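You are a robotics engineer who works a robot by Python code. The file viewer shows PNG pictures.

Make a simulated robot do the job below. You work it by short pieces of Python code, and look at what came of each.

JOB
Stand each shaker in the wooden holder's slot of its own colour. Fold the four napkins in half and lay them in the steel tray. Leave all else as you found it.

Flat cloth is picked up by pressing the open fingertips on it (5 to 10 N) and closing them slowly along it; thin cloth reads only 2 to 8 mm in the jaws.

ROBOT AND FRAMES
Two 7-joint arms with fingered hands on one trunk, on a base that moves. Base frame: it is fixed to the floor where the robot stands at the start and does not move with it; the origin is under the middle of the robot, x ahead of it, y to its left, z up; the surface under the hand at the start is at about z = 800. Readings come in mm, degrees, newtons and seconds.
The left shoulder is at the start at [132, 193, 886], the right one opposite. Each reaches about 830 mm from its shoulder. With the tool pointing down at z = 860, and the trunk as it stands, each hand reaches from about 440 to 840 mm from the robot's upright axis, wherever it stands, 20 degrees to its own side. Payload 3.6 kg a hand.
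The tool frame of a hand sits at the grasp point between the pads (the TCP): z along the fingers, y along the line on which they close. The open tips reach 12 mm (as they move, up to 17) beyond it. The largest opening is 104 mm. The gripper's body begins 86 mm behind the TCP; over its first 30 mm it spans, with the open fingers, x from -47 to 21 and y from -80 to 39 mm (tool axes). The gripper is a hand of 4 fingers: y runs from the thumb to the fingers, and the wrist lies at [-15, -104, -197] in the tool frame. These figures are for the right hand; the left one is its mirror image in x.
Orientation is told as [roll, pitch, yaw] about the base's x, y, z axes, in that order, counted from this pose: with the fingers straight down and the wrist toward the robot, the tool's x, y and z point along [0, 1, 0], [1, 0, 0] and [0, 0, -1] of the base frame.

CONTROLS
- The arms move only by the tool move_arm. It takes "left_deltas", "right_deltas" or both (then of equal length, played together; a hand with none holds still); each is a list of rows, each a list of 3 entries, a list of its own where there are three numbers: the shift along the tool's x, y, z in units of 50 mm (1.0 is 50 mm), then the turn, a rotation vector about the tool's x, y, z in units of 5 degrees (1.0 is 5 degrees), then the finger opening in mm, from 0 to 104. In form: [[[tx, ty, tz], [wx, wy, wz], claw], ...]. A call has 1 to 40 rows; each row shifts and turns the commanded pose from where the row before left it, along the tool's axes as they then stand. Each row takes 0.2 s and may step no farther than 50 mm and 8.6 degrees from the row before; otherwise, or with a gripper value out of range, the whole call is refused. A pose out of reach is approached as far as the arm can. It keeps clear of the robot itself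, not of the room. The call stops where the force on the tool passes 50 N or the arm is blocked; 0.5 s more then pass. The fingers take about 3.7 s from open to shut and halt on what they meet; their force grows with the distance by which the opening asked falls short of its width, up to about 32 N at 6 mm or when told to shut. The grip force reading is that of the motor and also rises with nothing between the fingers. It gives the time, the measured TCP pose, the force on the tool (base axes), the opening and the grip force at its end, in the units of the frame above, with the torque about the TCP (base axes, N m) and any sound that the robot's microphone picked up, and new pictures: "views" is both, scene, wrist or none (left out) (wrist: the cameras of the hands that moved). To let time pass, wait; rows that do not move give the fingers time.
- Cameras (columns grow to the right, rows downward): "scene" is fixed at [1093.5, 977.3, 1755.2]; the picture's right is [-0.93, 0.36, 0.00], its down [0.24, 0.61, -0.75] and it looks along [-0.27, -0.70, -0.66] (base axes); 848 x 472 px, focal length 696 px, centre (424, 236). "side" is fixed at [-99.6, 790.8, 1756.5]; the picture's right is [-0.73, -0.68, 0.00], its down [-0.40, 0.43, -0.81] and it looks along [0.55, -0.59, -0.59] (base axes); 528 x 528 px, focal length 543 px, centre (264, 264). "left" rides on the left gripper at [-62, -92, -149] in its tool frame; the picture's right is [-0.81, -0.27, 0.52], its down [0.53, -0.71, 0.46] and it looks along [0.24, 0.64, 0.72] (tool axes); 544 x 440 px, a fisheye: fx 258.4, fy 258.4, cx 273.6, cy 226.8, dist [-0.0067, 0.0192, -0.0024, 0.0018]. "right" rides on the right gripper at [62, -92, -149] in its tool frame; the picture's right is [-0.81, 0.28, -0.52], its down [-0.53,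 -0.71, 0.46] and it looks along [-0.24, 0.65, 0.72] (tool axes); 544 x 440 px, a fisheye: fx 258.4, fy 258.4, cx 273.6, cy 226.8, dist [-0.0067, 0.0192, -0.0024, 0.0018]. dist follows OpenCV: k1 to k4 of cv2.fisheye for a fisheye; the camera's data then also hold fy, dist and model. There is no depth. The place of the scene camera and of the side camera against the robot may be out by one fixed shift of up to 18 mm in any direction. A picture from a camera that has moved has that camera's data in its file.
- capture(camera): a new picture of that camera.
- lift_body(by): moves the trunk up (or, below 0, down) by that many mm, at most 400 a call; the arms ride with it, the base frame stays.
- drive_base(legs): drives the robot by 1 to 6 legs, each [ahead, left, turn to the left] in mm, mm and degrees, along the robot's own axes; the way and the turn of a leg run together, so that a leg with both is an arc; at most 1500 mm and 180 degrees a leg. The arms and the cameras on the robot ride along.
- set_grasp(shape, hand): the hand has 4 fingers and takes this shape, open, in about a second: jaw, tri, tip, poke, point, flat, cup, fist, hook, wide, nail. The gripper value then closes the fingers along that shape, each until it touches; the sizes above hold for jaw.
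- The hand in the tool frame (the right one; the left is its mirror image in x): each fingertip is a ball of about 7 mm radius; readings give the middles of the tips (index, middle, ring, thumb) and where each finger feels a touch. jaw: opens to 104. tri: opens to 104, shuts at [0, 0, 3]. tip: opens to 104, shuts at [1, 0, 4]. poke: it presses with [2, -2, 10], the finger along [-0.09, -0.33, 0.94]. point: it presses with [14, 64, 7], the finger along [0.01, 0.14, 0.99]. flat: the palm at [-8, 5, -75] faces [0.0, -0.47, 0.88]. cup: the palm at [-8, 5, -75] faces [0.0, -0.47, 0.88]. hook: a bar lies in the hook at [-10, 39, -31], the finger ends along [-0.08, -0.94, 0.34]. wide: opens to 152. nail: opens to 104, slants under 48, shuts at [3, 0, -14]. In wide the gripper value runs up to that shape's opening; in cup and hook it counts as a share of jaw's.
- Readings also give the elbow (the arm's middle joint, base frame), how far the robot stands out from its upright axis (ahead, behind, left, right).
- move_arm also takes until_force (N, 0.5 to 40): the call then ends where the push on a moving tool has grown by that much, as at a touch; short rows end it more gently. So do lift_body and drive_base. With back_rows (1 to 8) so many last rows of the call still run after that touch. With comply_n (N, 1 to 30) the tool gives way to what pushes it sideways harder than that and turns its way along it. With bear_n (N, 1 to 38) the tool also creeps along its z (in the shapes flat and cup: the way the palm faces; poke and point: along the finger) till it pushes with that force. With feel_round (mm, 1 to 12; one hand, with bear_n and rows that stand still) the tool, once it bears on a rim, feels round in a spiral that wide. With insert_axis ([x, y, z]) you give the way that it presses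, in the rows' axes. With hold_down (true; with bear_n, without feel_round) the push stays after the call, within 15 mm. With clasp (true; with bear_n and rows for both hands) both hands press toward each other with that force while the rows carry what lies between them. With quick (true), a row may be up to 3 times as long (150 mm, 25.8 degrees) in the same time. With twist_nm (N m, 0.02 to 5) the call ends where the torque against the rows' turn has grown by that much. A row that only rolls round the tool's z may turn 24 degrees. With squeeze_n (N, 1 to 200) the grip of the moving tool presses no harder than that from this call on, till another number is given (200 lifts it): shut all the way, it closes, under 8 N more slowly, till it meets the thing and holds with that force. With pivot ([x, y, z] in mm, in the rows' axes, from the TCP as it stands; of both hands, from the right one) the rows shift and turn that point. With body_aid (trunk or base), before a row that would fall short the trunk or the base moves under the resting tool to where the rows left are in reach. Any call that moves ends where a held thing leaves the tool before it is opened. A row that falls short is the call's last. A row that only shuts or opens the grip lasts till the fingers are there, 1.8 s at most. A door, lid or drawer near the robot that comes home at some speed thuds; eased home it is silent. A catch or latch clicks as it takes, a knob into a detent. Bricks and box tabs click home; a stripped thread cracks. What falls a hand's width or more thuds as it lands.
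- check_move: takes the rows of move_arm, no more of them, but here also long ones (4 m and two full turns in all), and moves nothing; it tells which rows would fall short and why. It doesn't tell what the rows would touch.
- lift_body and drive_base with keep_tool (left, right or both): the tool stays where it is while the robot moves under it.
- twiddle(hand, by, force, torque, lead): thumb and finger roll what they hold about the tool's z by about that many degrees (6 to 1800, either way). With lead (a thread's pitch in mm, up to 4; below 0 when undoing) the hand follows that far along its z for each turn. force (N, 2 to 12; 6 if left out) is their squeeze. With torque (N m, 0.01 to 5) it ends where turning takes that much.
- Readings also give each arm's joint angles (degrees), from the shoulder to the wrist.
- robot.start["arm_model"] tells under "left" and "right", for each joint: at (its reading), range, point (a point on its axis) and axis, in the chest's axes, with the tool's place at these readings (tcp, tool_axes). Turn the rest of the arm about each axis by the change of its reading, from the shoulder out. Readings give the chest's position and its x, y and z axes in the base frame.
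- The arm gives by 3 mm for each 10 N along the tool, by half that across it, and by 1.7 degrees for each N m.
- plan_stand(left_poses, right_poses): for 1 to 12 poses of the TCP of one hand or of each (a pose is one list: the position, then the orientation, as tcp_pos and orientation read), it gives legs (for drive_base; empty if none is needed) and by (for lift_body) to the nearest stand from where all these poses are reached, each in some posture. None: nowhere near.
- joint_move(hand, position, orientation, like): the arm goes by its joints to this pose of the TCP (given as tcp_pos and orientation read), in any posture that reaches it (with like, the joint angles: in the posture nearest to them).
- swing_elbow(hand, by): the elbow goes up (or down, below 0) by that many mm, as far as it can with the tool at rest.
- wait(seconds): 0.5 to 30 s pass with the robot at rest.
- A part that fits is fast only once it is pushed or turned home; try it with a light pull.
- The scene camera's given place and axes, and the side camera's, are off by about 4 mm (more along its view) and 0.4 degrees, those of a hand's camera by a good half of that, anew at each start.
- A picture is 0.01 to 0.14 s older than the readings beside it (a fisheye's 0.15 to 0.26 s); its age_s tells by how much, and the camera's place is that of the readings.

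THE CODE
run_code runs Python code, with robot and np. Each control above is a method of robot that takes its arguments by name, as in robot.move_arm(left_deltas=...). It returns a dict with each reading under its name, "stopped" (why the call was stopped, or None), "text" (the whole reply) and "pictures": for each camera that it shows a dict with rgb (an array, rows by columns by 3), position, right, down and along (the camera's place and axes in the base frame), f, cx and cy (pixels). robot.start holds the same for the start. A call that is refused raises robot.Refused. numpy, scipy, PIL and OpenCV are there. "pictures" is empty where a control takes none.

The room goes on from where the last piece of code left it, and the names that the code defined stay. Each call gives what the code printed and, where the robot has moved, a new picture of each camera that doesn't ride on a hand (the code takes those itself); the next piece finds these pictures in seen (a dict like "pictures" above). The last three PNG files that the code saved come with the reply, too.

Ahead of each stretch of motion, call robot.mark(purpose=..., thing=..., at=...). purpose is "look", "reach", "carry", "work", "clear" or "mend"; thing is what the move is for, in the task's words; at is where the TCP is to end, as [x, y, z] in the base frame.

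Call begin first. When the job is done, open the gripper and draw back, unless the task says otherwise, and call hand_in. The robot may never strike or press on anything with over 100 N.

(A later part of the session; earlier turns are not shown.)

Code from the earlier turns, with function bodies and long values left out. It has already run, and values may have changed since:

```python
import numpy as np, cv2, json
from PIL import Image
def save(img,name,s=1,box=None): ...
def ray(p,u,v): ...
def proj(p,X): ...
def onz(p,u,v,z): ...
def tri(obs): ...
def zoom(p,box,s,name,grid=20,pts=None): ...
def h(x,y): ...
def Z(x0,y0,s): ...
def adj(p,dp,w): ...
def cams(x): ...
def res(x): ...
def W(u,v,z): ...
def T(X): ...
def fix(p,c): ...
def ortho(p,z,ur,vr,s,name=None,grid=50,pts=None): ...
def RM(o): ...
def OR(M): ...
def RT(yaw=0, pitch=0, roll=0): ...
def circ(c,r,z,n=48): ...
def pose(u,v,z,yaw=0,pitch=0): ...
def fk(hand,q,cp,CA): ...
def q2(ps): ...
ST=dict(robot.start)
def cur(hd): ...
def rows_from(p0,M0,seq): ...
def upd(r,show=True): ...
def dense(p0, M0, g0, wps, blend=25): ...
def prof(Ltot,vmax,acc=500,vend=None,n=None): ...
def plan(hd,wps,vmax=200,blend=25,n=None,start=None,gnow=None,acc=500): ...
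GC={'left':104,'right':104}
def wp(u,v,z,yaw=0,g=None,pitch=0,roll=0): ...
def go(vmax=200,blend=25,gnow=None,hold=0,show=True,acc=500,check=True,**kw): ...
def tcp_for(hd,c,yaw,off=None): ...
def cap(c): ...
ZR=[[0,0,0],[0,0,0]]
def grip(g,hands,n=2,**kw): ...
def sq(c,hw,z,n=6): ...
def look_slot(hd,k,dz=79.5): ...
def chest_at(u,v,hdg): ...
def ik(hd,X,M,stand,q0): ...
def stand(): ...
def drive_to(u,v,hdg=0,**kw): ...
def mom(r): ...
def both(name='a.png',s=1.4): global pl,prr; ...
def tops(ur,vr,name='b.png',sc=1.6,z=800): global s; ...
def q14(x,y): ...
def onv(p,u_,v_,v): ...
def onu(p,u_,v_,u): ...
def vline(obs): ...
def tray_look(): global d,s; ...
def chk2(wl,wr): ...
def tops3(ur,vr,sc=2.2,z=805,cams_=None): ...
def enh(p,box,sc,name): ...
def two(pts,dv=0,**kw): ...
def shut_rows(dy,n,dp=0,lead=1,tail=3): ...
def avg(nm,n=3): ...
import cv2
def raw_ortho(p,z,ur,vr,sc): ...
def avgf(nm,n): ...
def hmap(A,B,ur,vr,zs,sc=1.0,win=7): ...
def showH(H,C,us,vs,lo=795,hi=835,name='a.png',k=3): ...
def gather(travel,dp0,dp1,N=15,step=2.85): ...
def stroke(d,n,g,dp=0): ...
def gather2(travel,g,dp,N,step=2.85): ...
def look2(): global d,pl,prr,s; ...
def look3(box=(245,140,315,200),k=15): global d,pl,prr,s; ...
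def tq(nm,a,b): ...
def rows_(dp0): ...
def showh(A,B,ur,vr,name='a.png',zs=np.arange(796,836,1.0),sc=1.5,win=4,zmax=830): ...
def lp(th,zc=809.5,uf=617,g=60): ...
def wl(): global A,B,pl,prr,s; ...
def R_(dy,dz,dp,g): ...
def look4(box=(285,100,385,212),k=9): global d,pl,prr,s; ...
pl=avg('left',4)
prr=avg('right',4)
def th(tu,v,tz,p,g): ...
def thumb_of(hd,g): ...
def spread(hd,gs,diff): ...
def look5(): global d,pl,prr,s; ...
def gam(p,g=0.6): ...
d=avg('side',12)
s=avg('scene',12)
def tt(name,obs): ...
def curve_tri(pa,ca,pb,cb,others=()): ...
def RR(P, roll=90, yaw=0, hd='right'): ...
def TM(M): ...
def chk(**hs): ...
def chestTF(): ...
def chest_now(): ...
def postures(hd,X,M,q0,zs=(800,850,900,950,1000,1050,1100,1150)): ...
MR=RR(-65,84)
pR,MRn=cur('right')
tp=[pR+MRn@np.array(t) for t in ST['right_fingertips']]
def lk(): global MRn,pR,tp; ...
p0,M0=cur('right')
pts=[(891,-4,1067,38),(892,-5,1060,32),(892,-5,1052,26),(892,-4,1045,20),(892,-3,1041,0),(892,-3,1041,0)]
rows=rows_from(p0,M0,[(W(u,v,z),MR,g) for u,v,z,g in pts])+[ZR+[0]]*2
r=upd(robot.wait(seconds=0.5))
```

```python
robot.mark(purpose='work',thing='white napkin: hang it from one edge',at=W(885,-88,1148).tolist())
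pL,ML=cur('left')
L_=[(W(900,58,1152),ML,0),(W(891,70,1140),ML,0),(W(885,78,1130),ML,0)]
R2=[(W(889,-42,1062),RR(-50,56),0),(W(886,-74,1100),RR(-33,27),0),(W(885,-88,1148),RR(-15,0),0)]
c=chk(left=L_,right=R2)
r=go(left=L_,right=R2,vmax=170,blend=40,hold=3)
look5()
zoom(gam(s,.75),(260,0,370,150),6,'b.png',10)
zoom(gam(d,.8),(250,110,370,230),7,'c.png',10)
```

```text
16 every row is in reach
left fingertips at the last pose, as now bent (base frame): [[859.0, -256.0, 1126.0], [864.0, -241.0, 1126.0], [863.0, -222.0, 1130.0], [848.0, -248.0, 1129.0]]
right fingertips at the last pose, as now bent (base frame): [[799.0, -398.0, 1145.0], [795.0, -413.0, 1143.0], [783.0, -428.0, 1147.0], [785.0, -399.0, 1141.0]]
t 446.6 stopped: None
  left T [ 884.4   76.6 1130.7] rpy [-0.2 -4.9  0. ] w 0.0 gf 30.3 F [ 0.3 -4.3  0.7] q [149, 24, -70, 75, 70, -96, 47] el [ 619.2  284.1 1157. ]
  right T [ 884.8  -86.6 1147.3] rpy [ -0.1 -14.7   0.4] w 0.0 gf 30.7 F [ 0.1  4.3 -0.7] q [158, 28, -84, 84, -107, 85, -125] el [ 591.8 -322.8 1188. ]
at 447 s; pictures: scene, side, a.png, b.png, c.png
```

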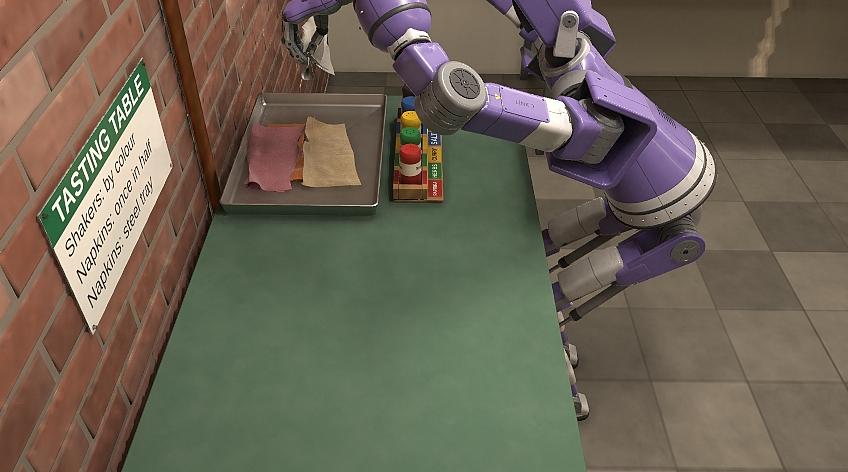

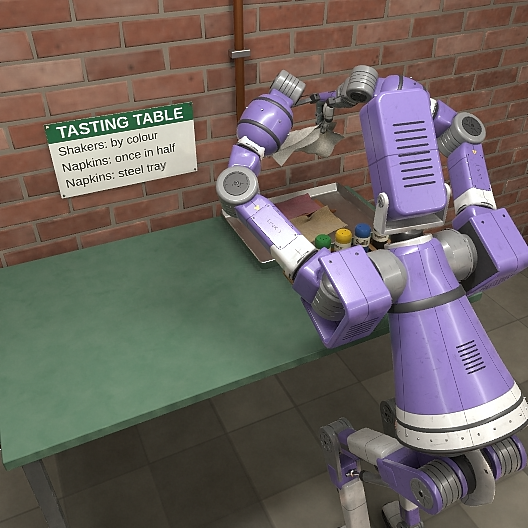

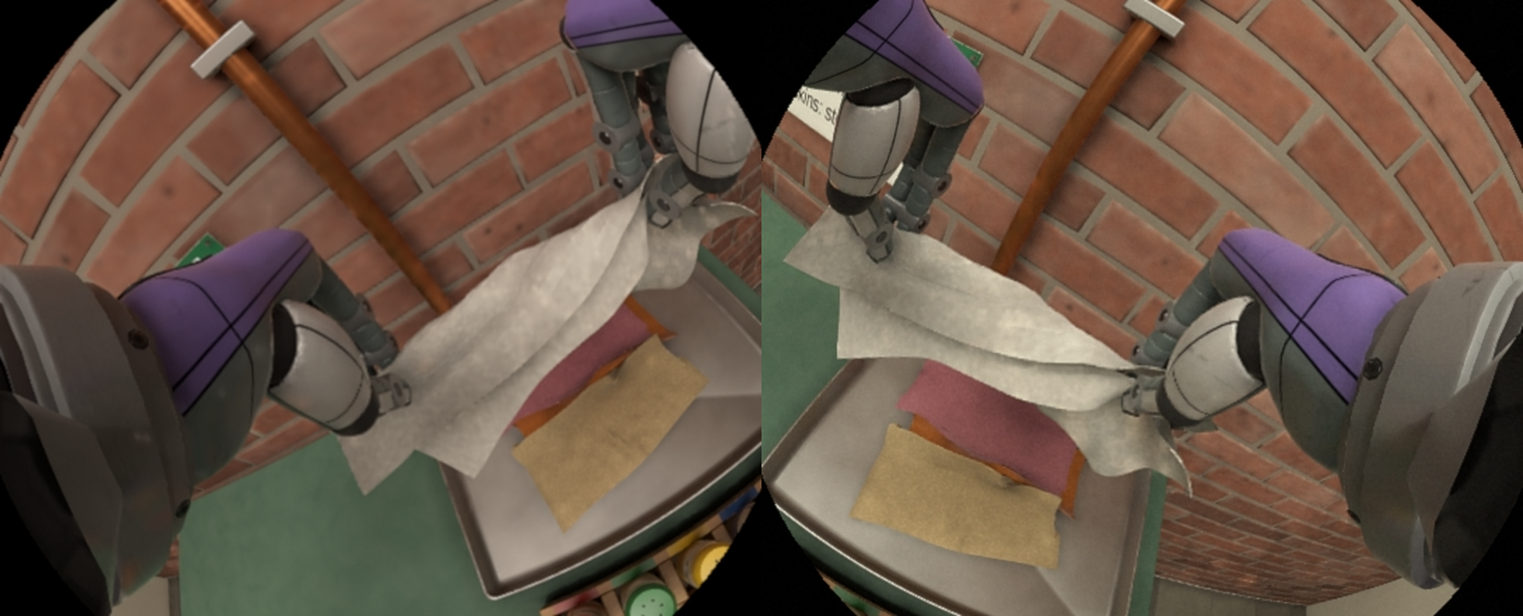

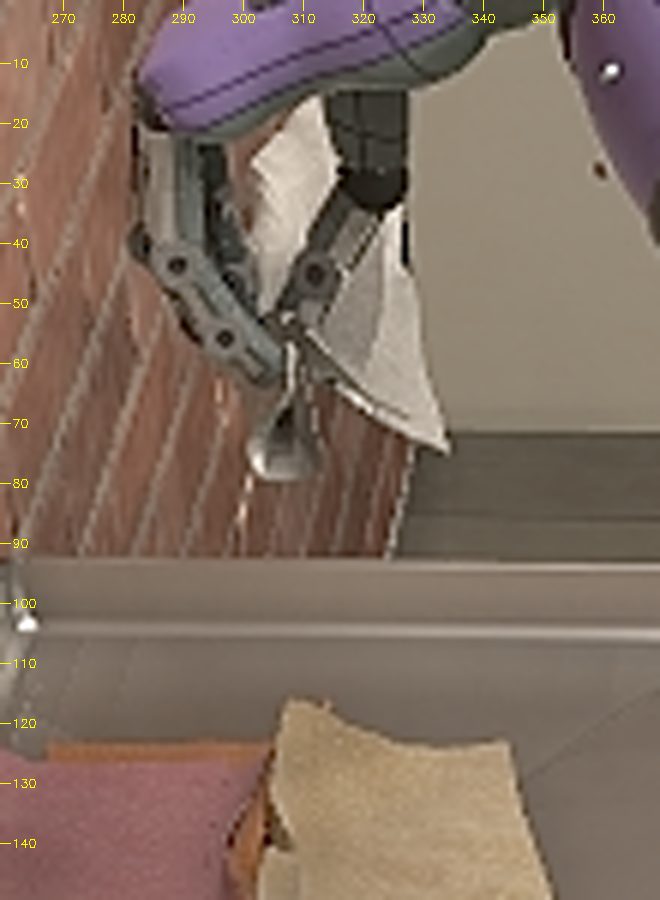

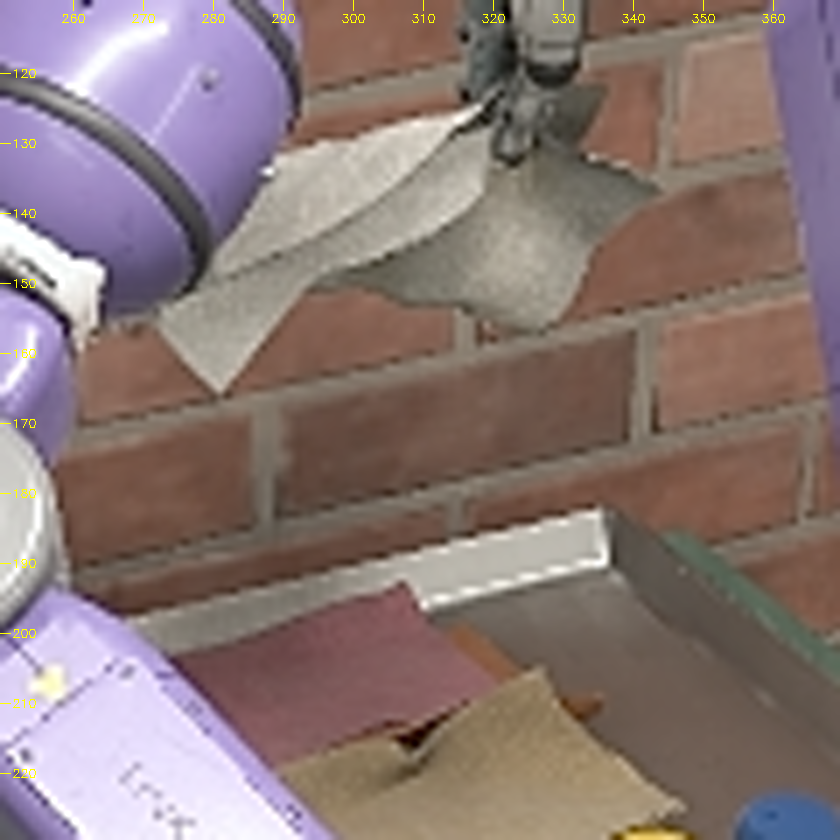

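```python
pl=avg('left',6); prr=avg('right',6)
zoom(gam(pl,.9),(400,90,544,240),7,'a.png',10)
zoom(gam(prr,.9),(220,220,340,370),7,'b.png',10)
zoom(gam(prr,.9),(0,120,140,270),7,'c.png',10)
tt('TL',[(pl,260.7,352),(prr,16.7,186)]);tt('BL',[(pl,339,341),(prr,54.6,255),(s,334,75),(d,281,165.5)])
tt('BR',[(pl,541,152),(prr,307.5,355),(d,344,136.5)])
```

```text
TL [ 846.5  114.3 1111.3] [[0.3, -1.8], [-1.7, 0.5]]
BL [ 841.7   65.3 1075.8] [[-0.7, -3.0], [-1.4, -0.6], [0.6, 0.1], [0.3, 0.3]]
BR [ 853.6 -143.9 1119.4] [[-0.2, -0.6], [-3.2, -1.1], [0.8, -0.3]]
at 447 s; pictures: a.png, b.png, c.png
```

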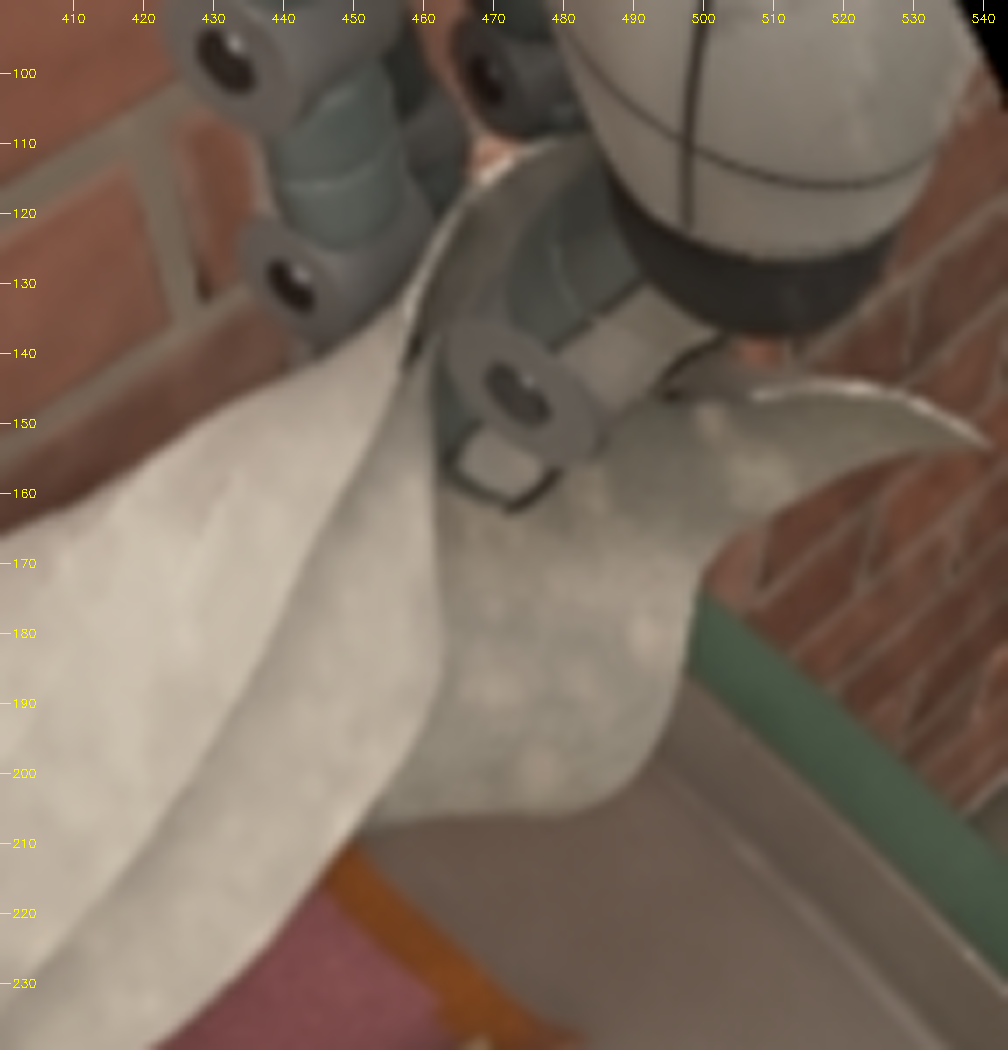

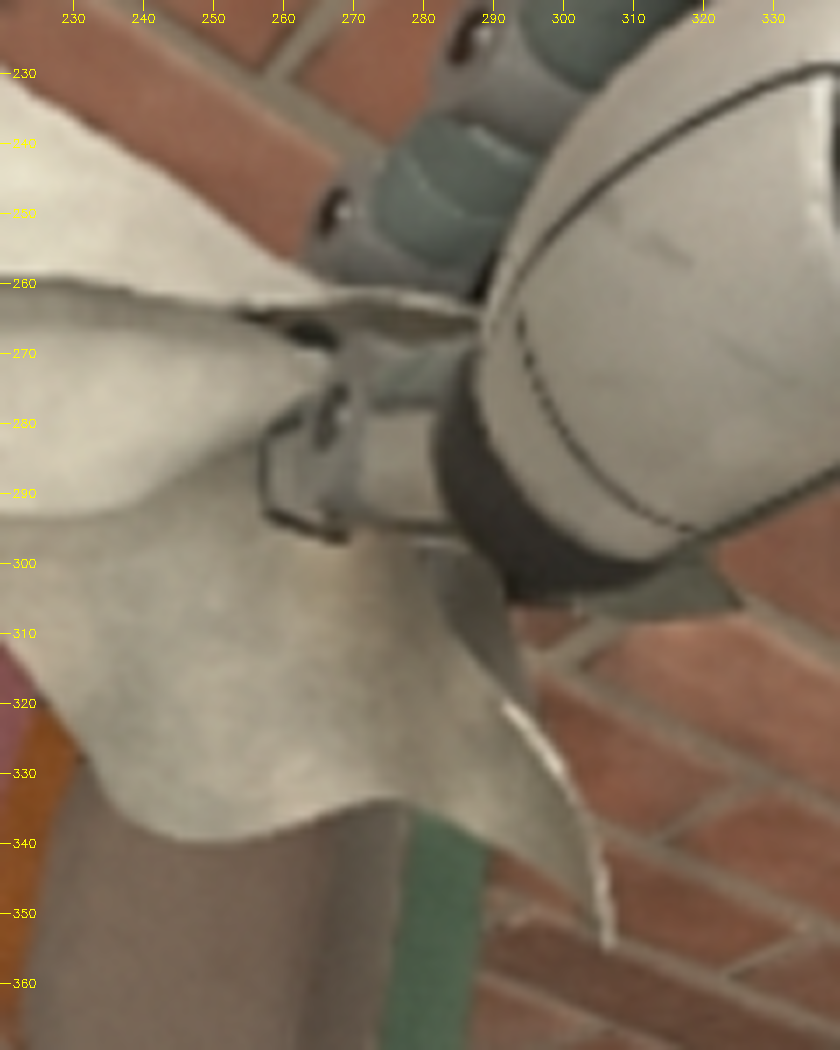

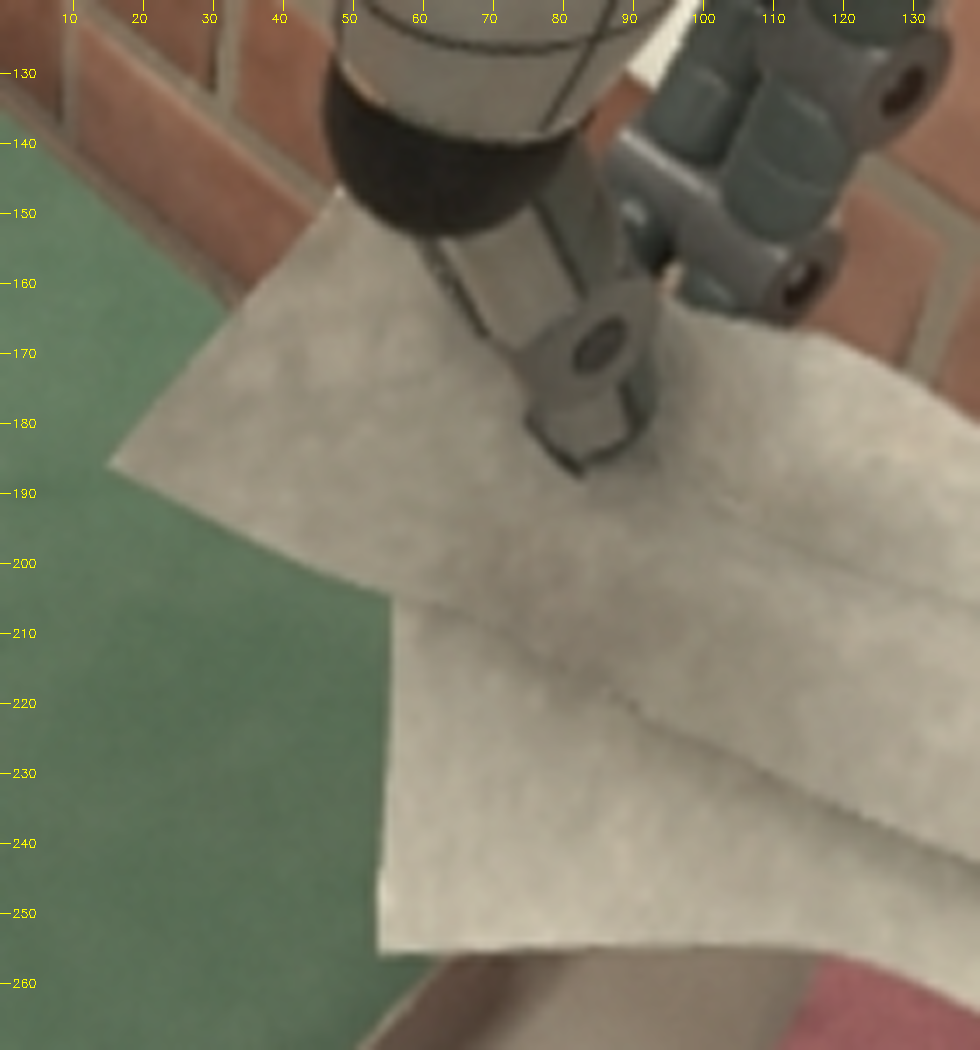

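```python
robot.mark(purpose='mend',thing='white napkin: let the lower layer slip from the right pinch',at=W(885,-98,1168).tolist())
p0,M0=cur('right'); M0=RR(-15,0)
seq=[(W(885,-88,1148),M0,0)]+[(W(885,-88-10*f,1148+22*f),M0,0) for f in(.2,.4,.6,.8,1)]
rows=rows_from(cur('right')[0],cur('right')[1],seq)
rows[0]=ZR+[0]
r=upd(robot.move_arm(right_deltas=rows,squeeze_n=3,until_force=7)); print(r['text'][:400]); mom(r)
look5()
zoom(gam(s,.75),(260,0,370,150),6,'b.png',10)
zoom(gam(d,.8),(250,110,370,230),7,'c.png',10)
```

```text
t 448.4 stopped: None
  left T [ 884.8   76.  1130.8] rpy [-0.2 -4.9 -0.1] w 0.0 gf 30.0 F [ 0.2 -6.5  2. ] q [149, 24, -70, 75, 70, -96, 47] el [ 619.2  284.1 1157. ]
  right T [ 884.2  -95.3 1168.9] rpy [  0.  -14.7   0.5] w 0.0 gf 3.0 F [-0.   6.1 -1.7] q [155, 27, -75, 80, -110, 90, -130] el [ 600.4 -317.4 1179. ]
time: 448.4
left_tcp_pos: [852.4, -249.1, 1130.8]
left_orientation: [-0.2, -4.9, -21.3]
left_contact_force: [-2.2, -6.1, 2.0]
left_moment: [0.05, 0.07, 0.04]
left_width: 0.0
left_gripper_force: 30.0
left_shape: jaw
left_fingertips: [[-6.2, 8.8, 4.3], [9.9, 4.3, 4.3], [27.8, -0.6, 0.2], [-4.7, -5.1, 1.3]]
left_joint angles: [148.9, 23.7, -69.9, 75.0, 69.9, -96.4, 47.2]
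left_elbow: [680.0, 41.0, 115
   left Fz 2.0 Mu,Mv [0.021, 0.083] touch None tips [[-6.2, 8.8, 4.3], [9.9, 4.3, 4.3], [27.8, -0.6, 0.2], [-4.7, -5.1, 1.3]]
   right Fz -1.7 Mu,Mv [0.002, -0.032] touch None tips [[5.6, 3.2, 4.2], [-11.0, 1.7, 4.9], [-27.9, -0.3, 1.6], [2.3, -11.9, 4.0]]
at 449 s; pictures: scene, side, a.png, b.png, c.png
```

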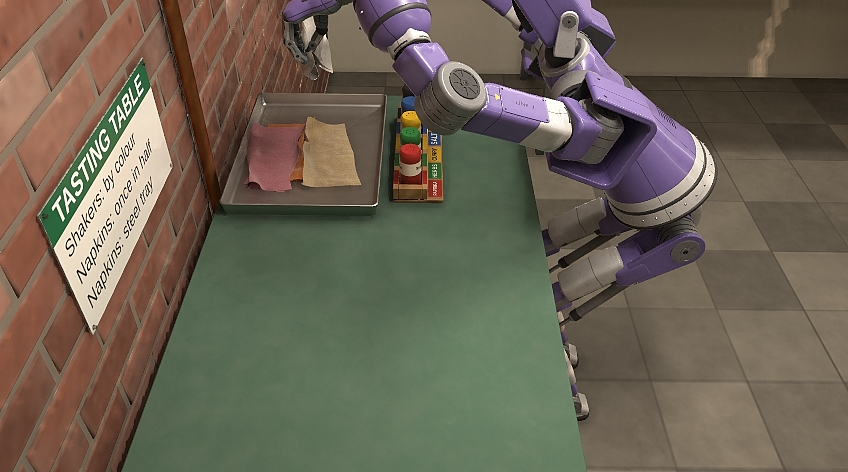

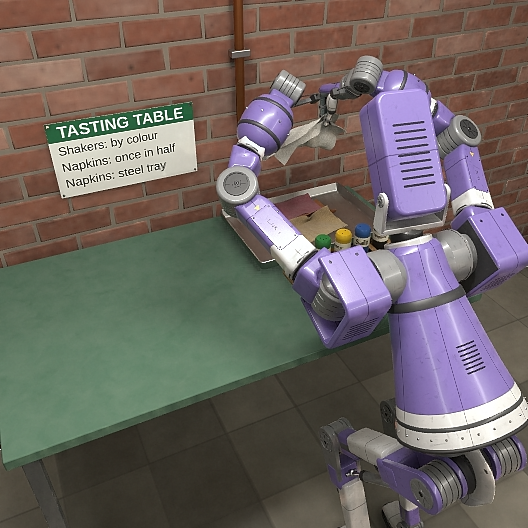

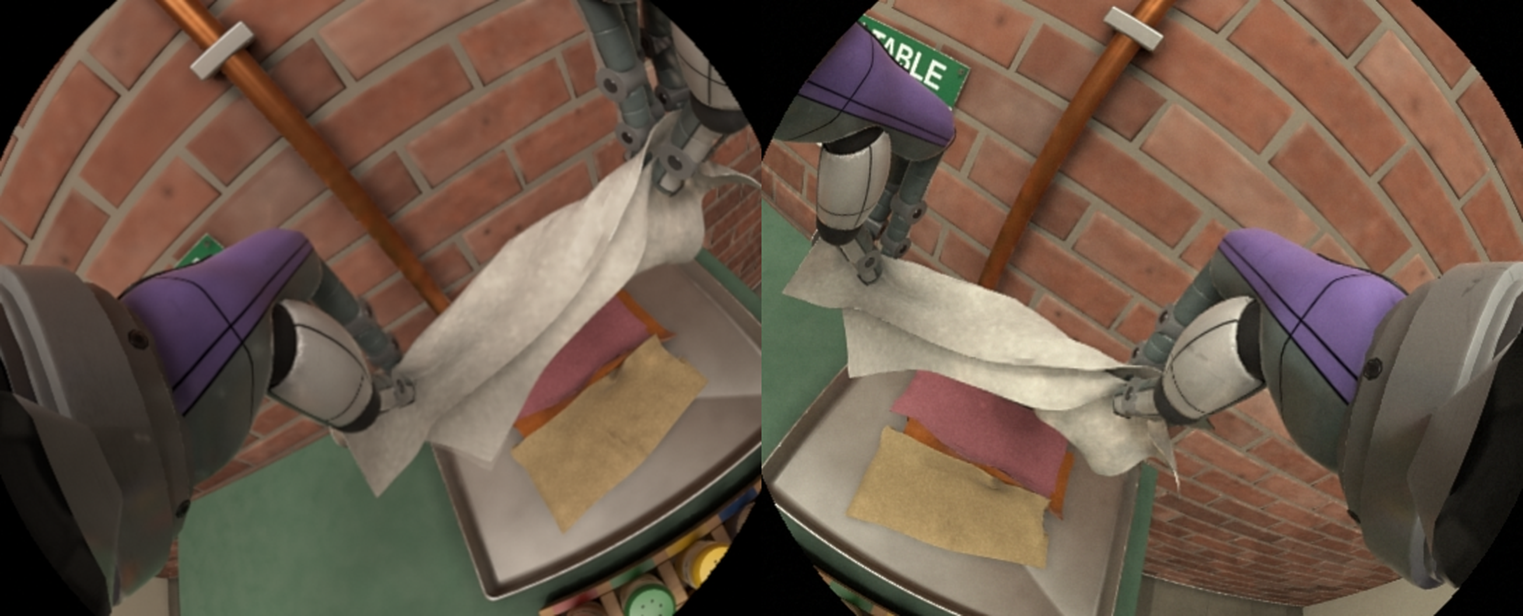

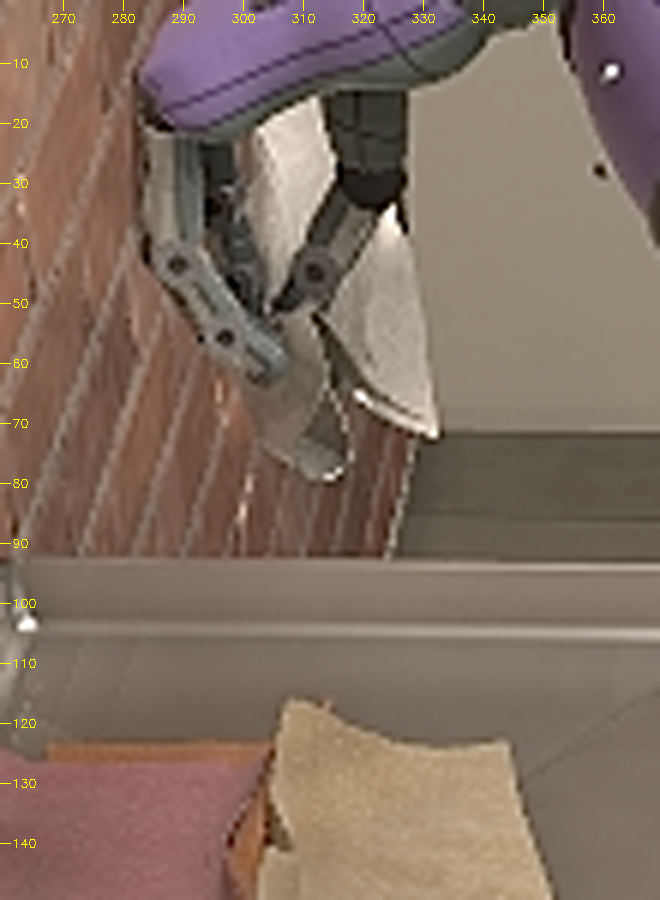

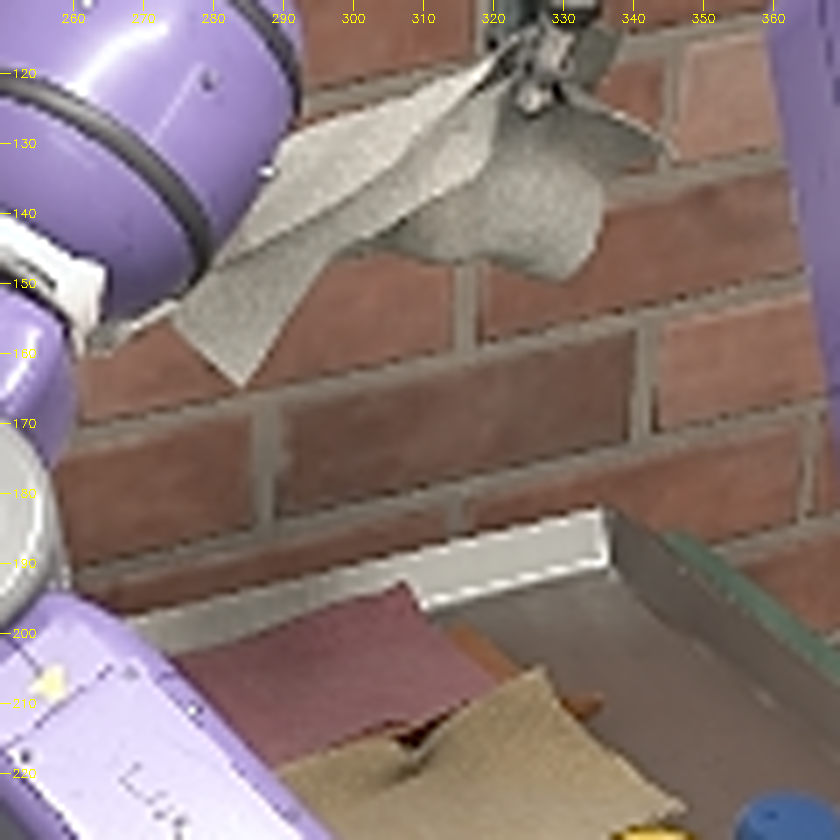

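```python
M0=RR(-15,0)
rows=[ZR+[0]]*2+rows_from(W(885,-98,1170),M0,[(W(885,-98-1.0*k,1170+3*k),M0,0) for k in(1,2,3)])
r=upd(robot.move_arm(right_deltas=rows,squeeze_n=1,until_force=4)); mom(r)
look5()
zoom(gam(s,.75),(260,0,370,150),6,'b.png',10)
zoom(gam(d,.8),(250,110,370,230),7,'c.png',10)
```

```text
t 450.5 stopped: None
  left T [ 884.3   75.6 1130.9] rpy [-0.3 -5.  -0.1] w 0.0 gf 29.8 F [ 0.4 -7.4  2.3] q [149, 24, -70, 75, 70, -96, 47] el [ 619.2  284.1 1157. ]
  right T [ 884.3  -97.7 1177.2] rpy [  0.  -14.7   0.5] w 0.0 gf 0.9 F [-0.   6.6 -2.2] q [156, 26, -75, 79, -110, 90, -131] el [ 598.7 -315.9 1183. ]
   left Fz 2.3 Mu,Mv [0.005, 0.098] touch None tips [[-6.5, 8.4, 6.5], [13.2, 2.0, 4.2], [27.8, -0.6, 0.2], [-4.0, -4.8, 2.0]]
   right Fz -2.2 Mu,Mv [0.011, -0.028] touch None tips [[6.3, 1.7, 3.8], [-11.2, 1.9, 4.7], [-27.9, -0.3, 1.6], [2.6, -12.6, 4.4]]
at 451 s; pictures: scene, side, a.png, b.png, c.png
```

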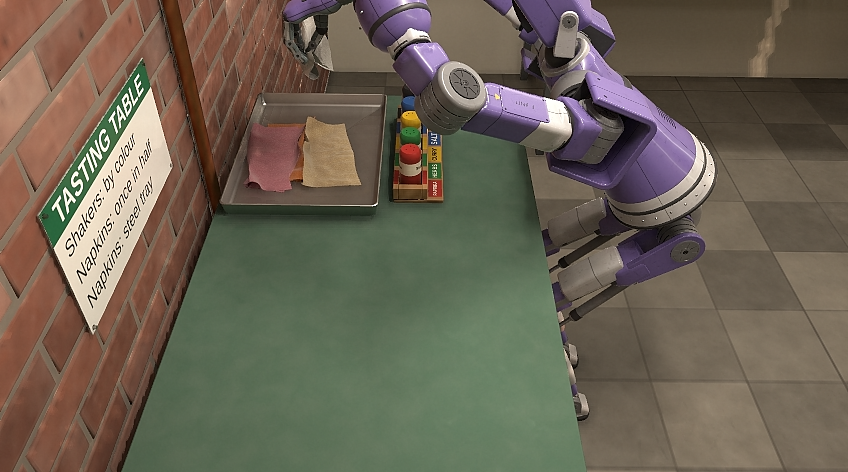

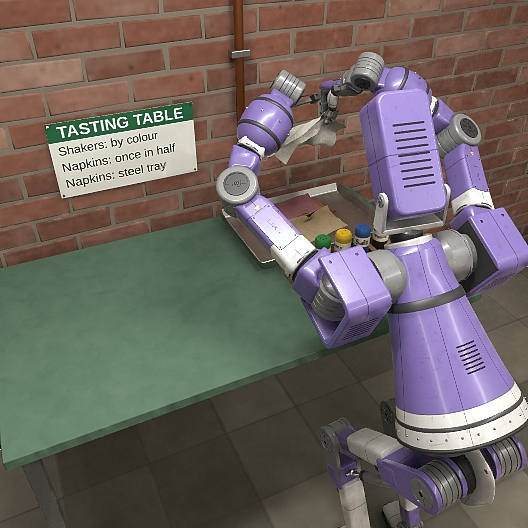

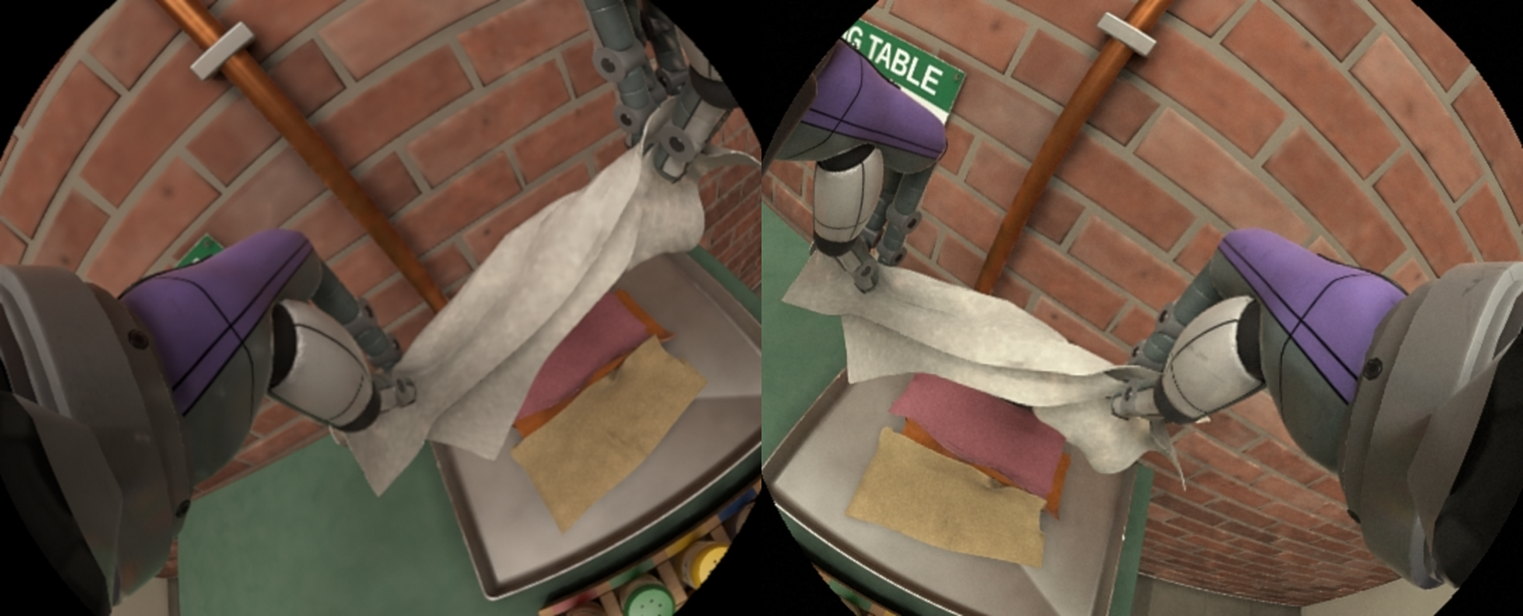

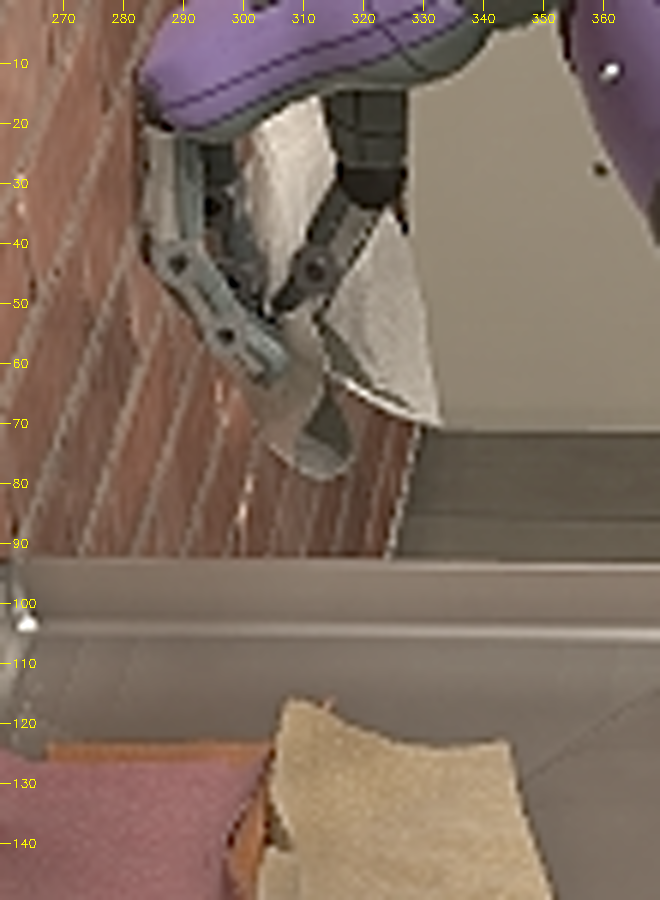

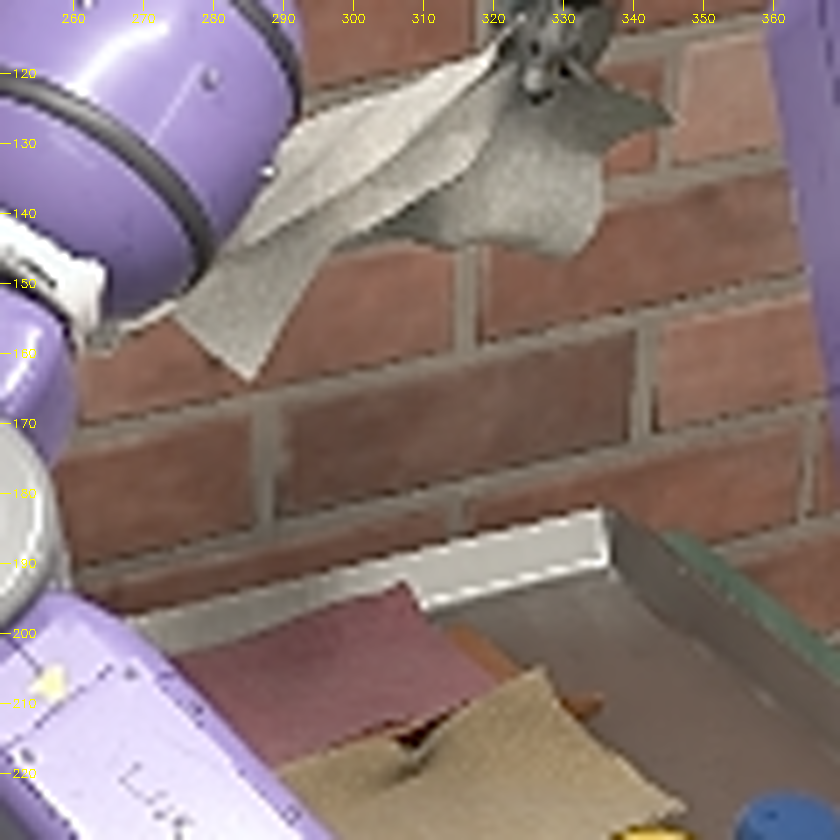

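```python
robot.mark(purpose='mend',thing='white napkin: left hand lets go of the double layer',at=W(884,80,1132).tolist())
pR,MRc=cur('right'); pL,ML=cur('left')
rr=rows_from(W(885,-101,1179),RR(-15,0),[(W(886,-94,1176),RR(-15,0),0),(W(888,-82,1172),RR(-16,0),0),(W(890,-72,1170),RR(-18,0),0),(W(892,-66,1172),RR(-20,0),0),(W(894,-62,1176),RR(-22,0),0),(W(896,-60,1182),RR(-24,0),0)])
ll=[ZR+[0],ZR+[0]]+[[[0,0,0],[0,0,0],g] for g in(36,36,36,36)]
ll[2]=[[0.02,0,0],[0,0,0],36];ll[3]=[[0.04,0,-0.02],[0,0,0],36];ll[4]=[[0.06,0,-0.04],[0,0,0],36];ll[5]=[[0.08,0,-0.06],[0,0,0],36]
r=upd(robot.move_arm(right_deltas=rr,left_deltas=ll,squeeze_n=30)); GC['left']=36
look5()
zoom(gam(s,.75),(260,0,370,150),6,'b.png',10)
zoom(gam(d,.8),(250,100,370,230),7,'c.png',10)
```

```text
t 452.4 stopped: None
  left T [ 884.9   88.3 1135.7] rpy [-0.1 -4.8  0.1] w 34.4 gf 0.0 F [ 0.5 -0.5  0.2] q [149, 25, -70, 74, 70, -97, 46] el [ 616.1  289.4 1158. ]
  right T [ 895.9  -59.2 1181.8] rpy [  0.  -23.9   0.3] w 0.0 gf 29.9 F [-0.3  0.5  0. ] q [155, 24, -77, 84, -119, 86, -123] el [ 605.  -301.6 1183. ]
at 458 s; pictures: scene, side, a.png, b.png, c.png
```

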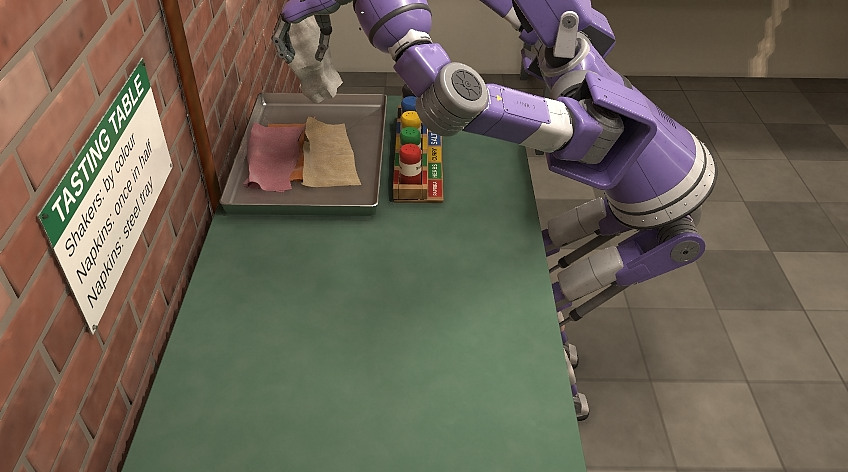

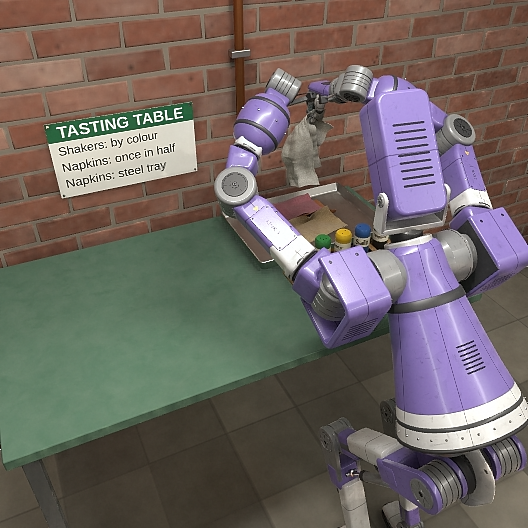

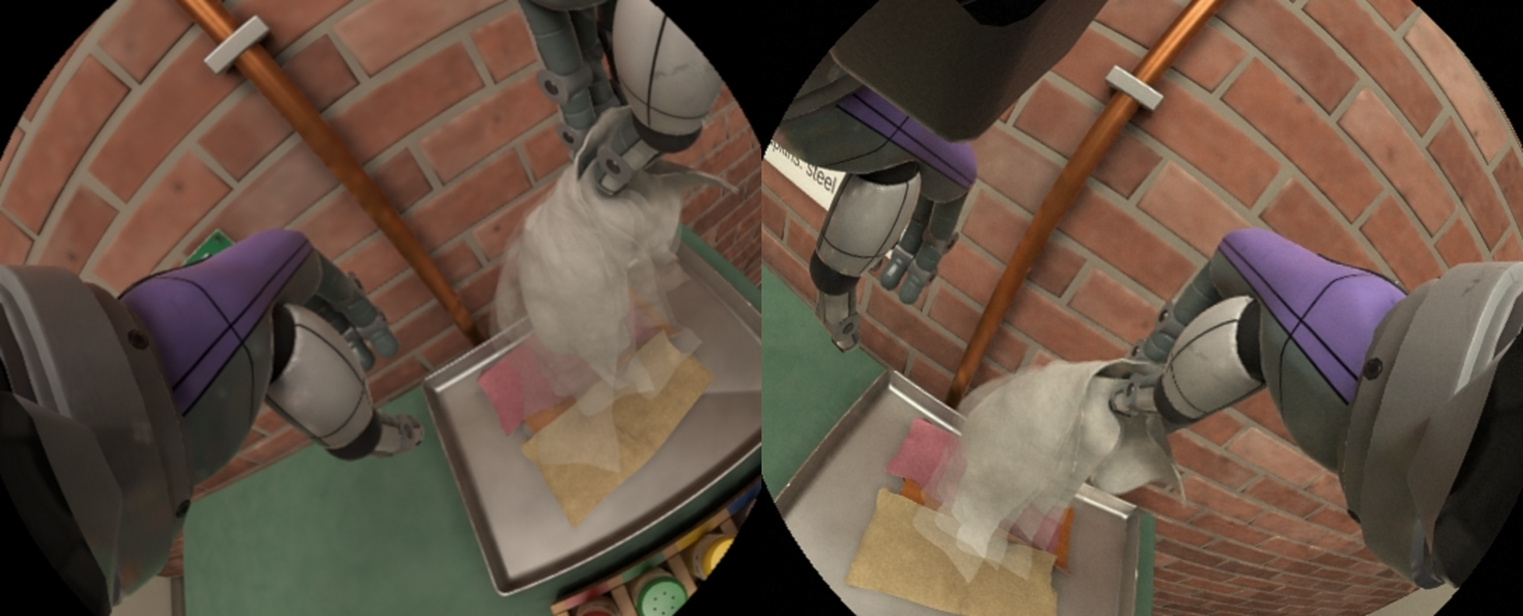

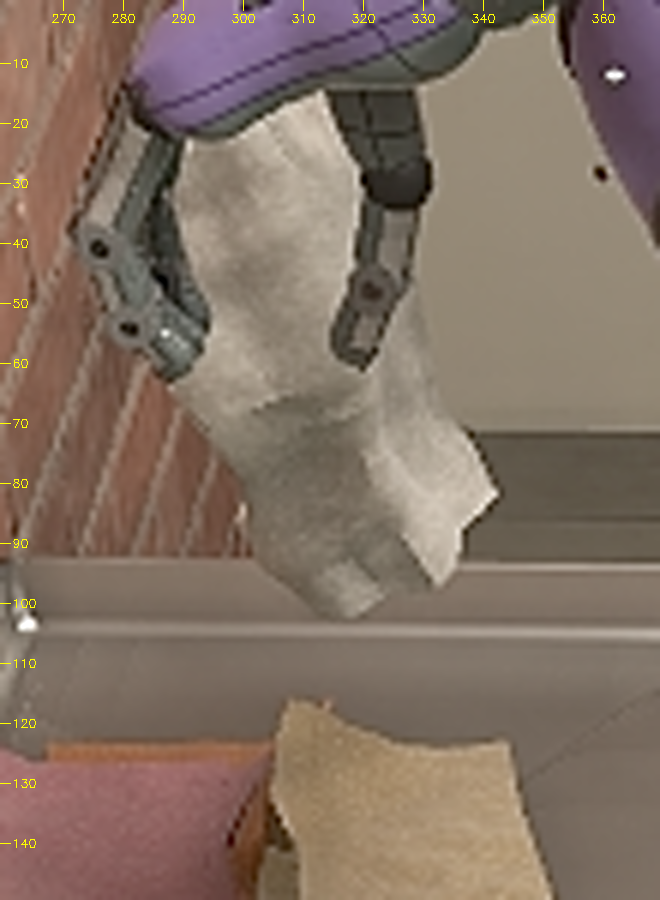

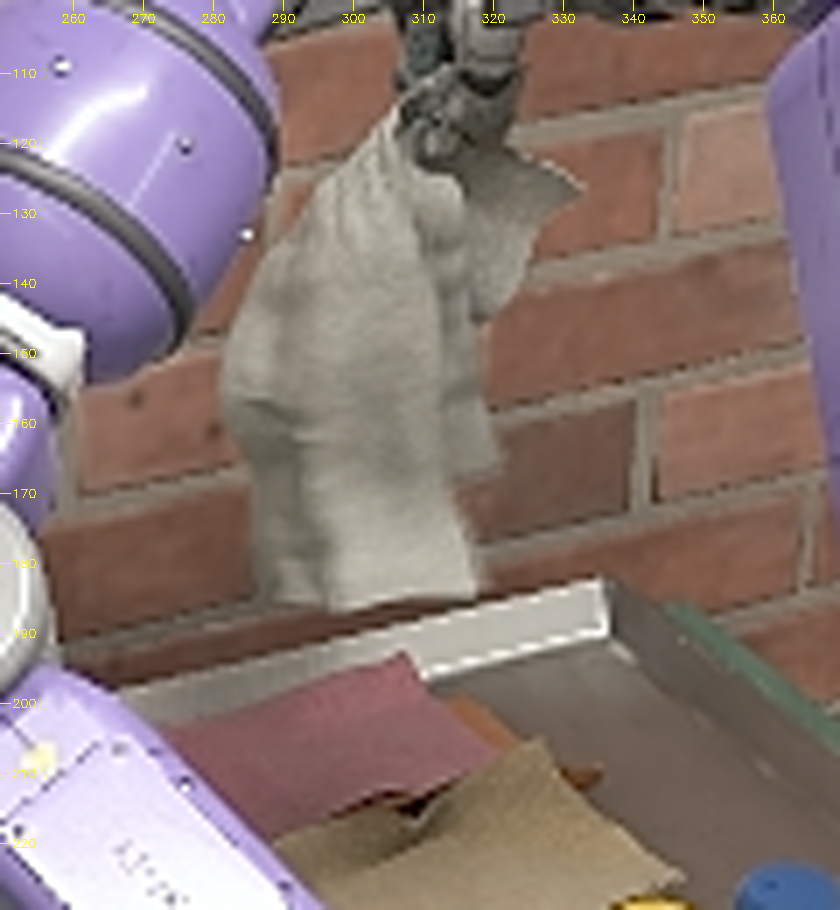

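```python
look5()
zoom(gam(pl,.9),(330,60,544,330),4,'a.png',20)
zoom(gam(prr,.9),(100,230,330,440),4.5,'b.png',20)
a=cv2.resize(gam(d,.8)['rgb'][100:200,270:345],None,fx=8,fy=8,interpolation=cv2.INTER_CUBIC)
zoom(gam(d,.8),(270,100,345,200),8,'c1.png',10); zoom(gam(s,.8),(275,10,355,110),8,'c2.png',10)
Image.fromarray(np.hstack([np.array(Image.open('c1.png')),np.array(Image.open('c2.png'))])).save('c.png')
import os; os.remove('c1.png'); os.remove('c2.png')
```

```text
at 458 s; pictures: a.png, b.png, c.png
```

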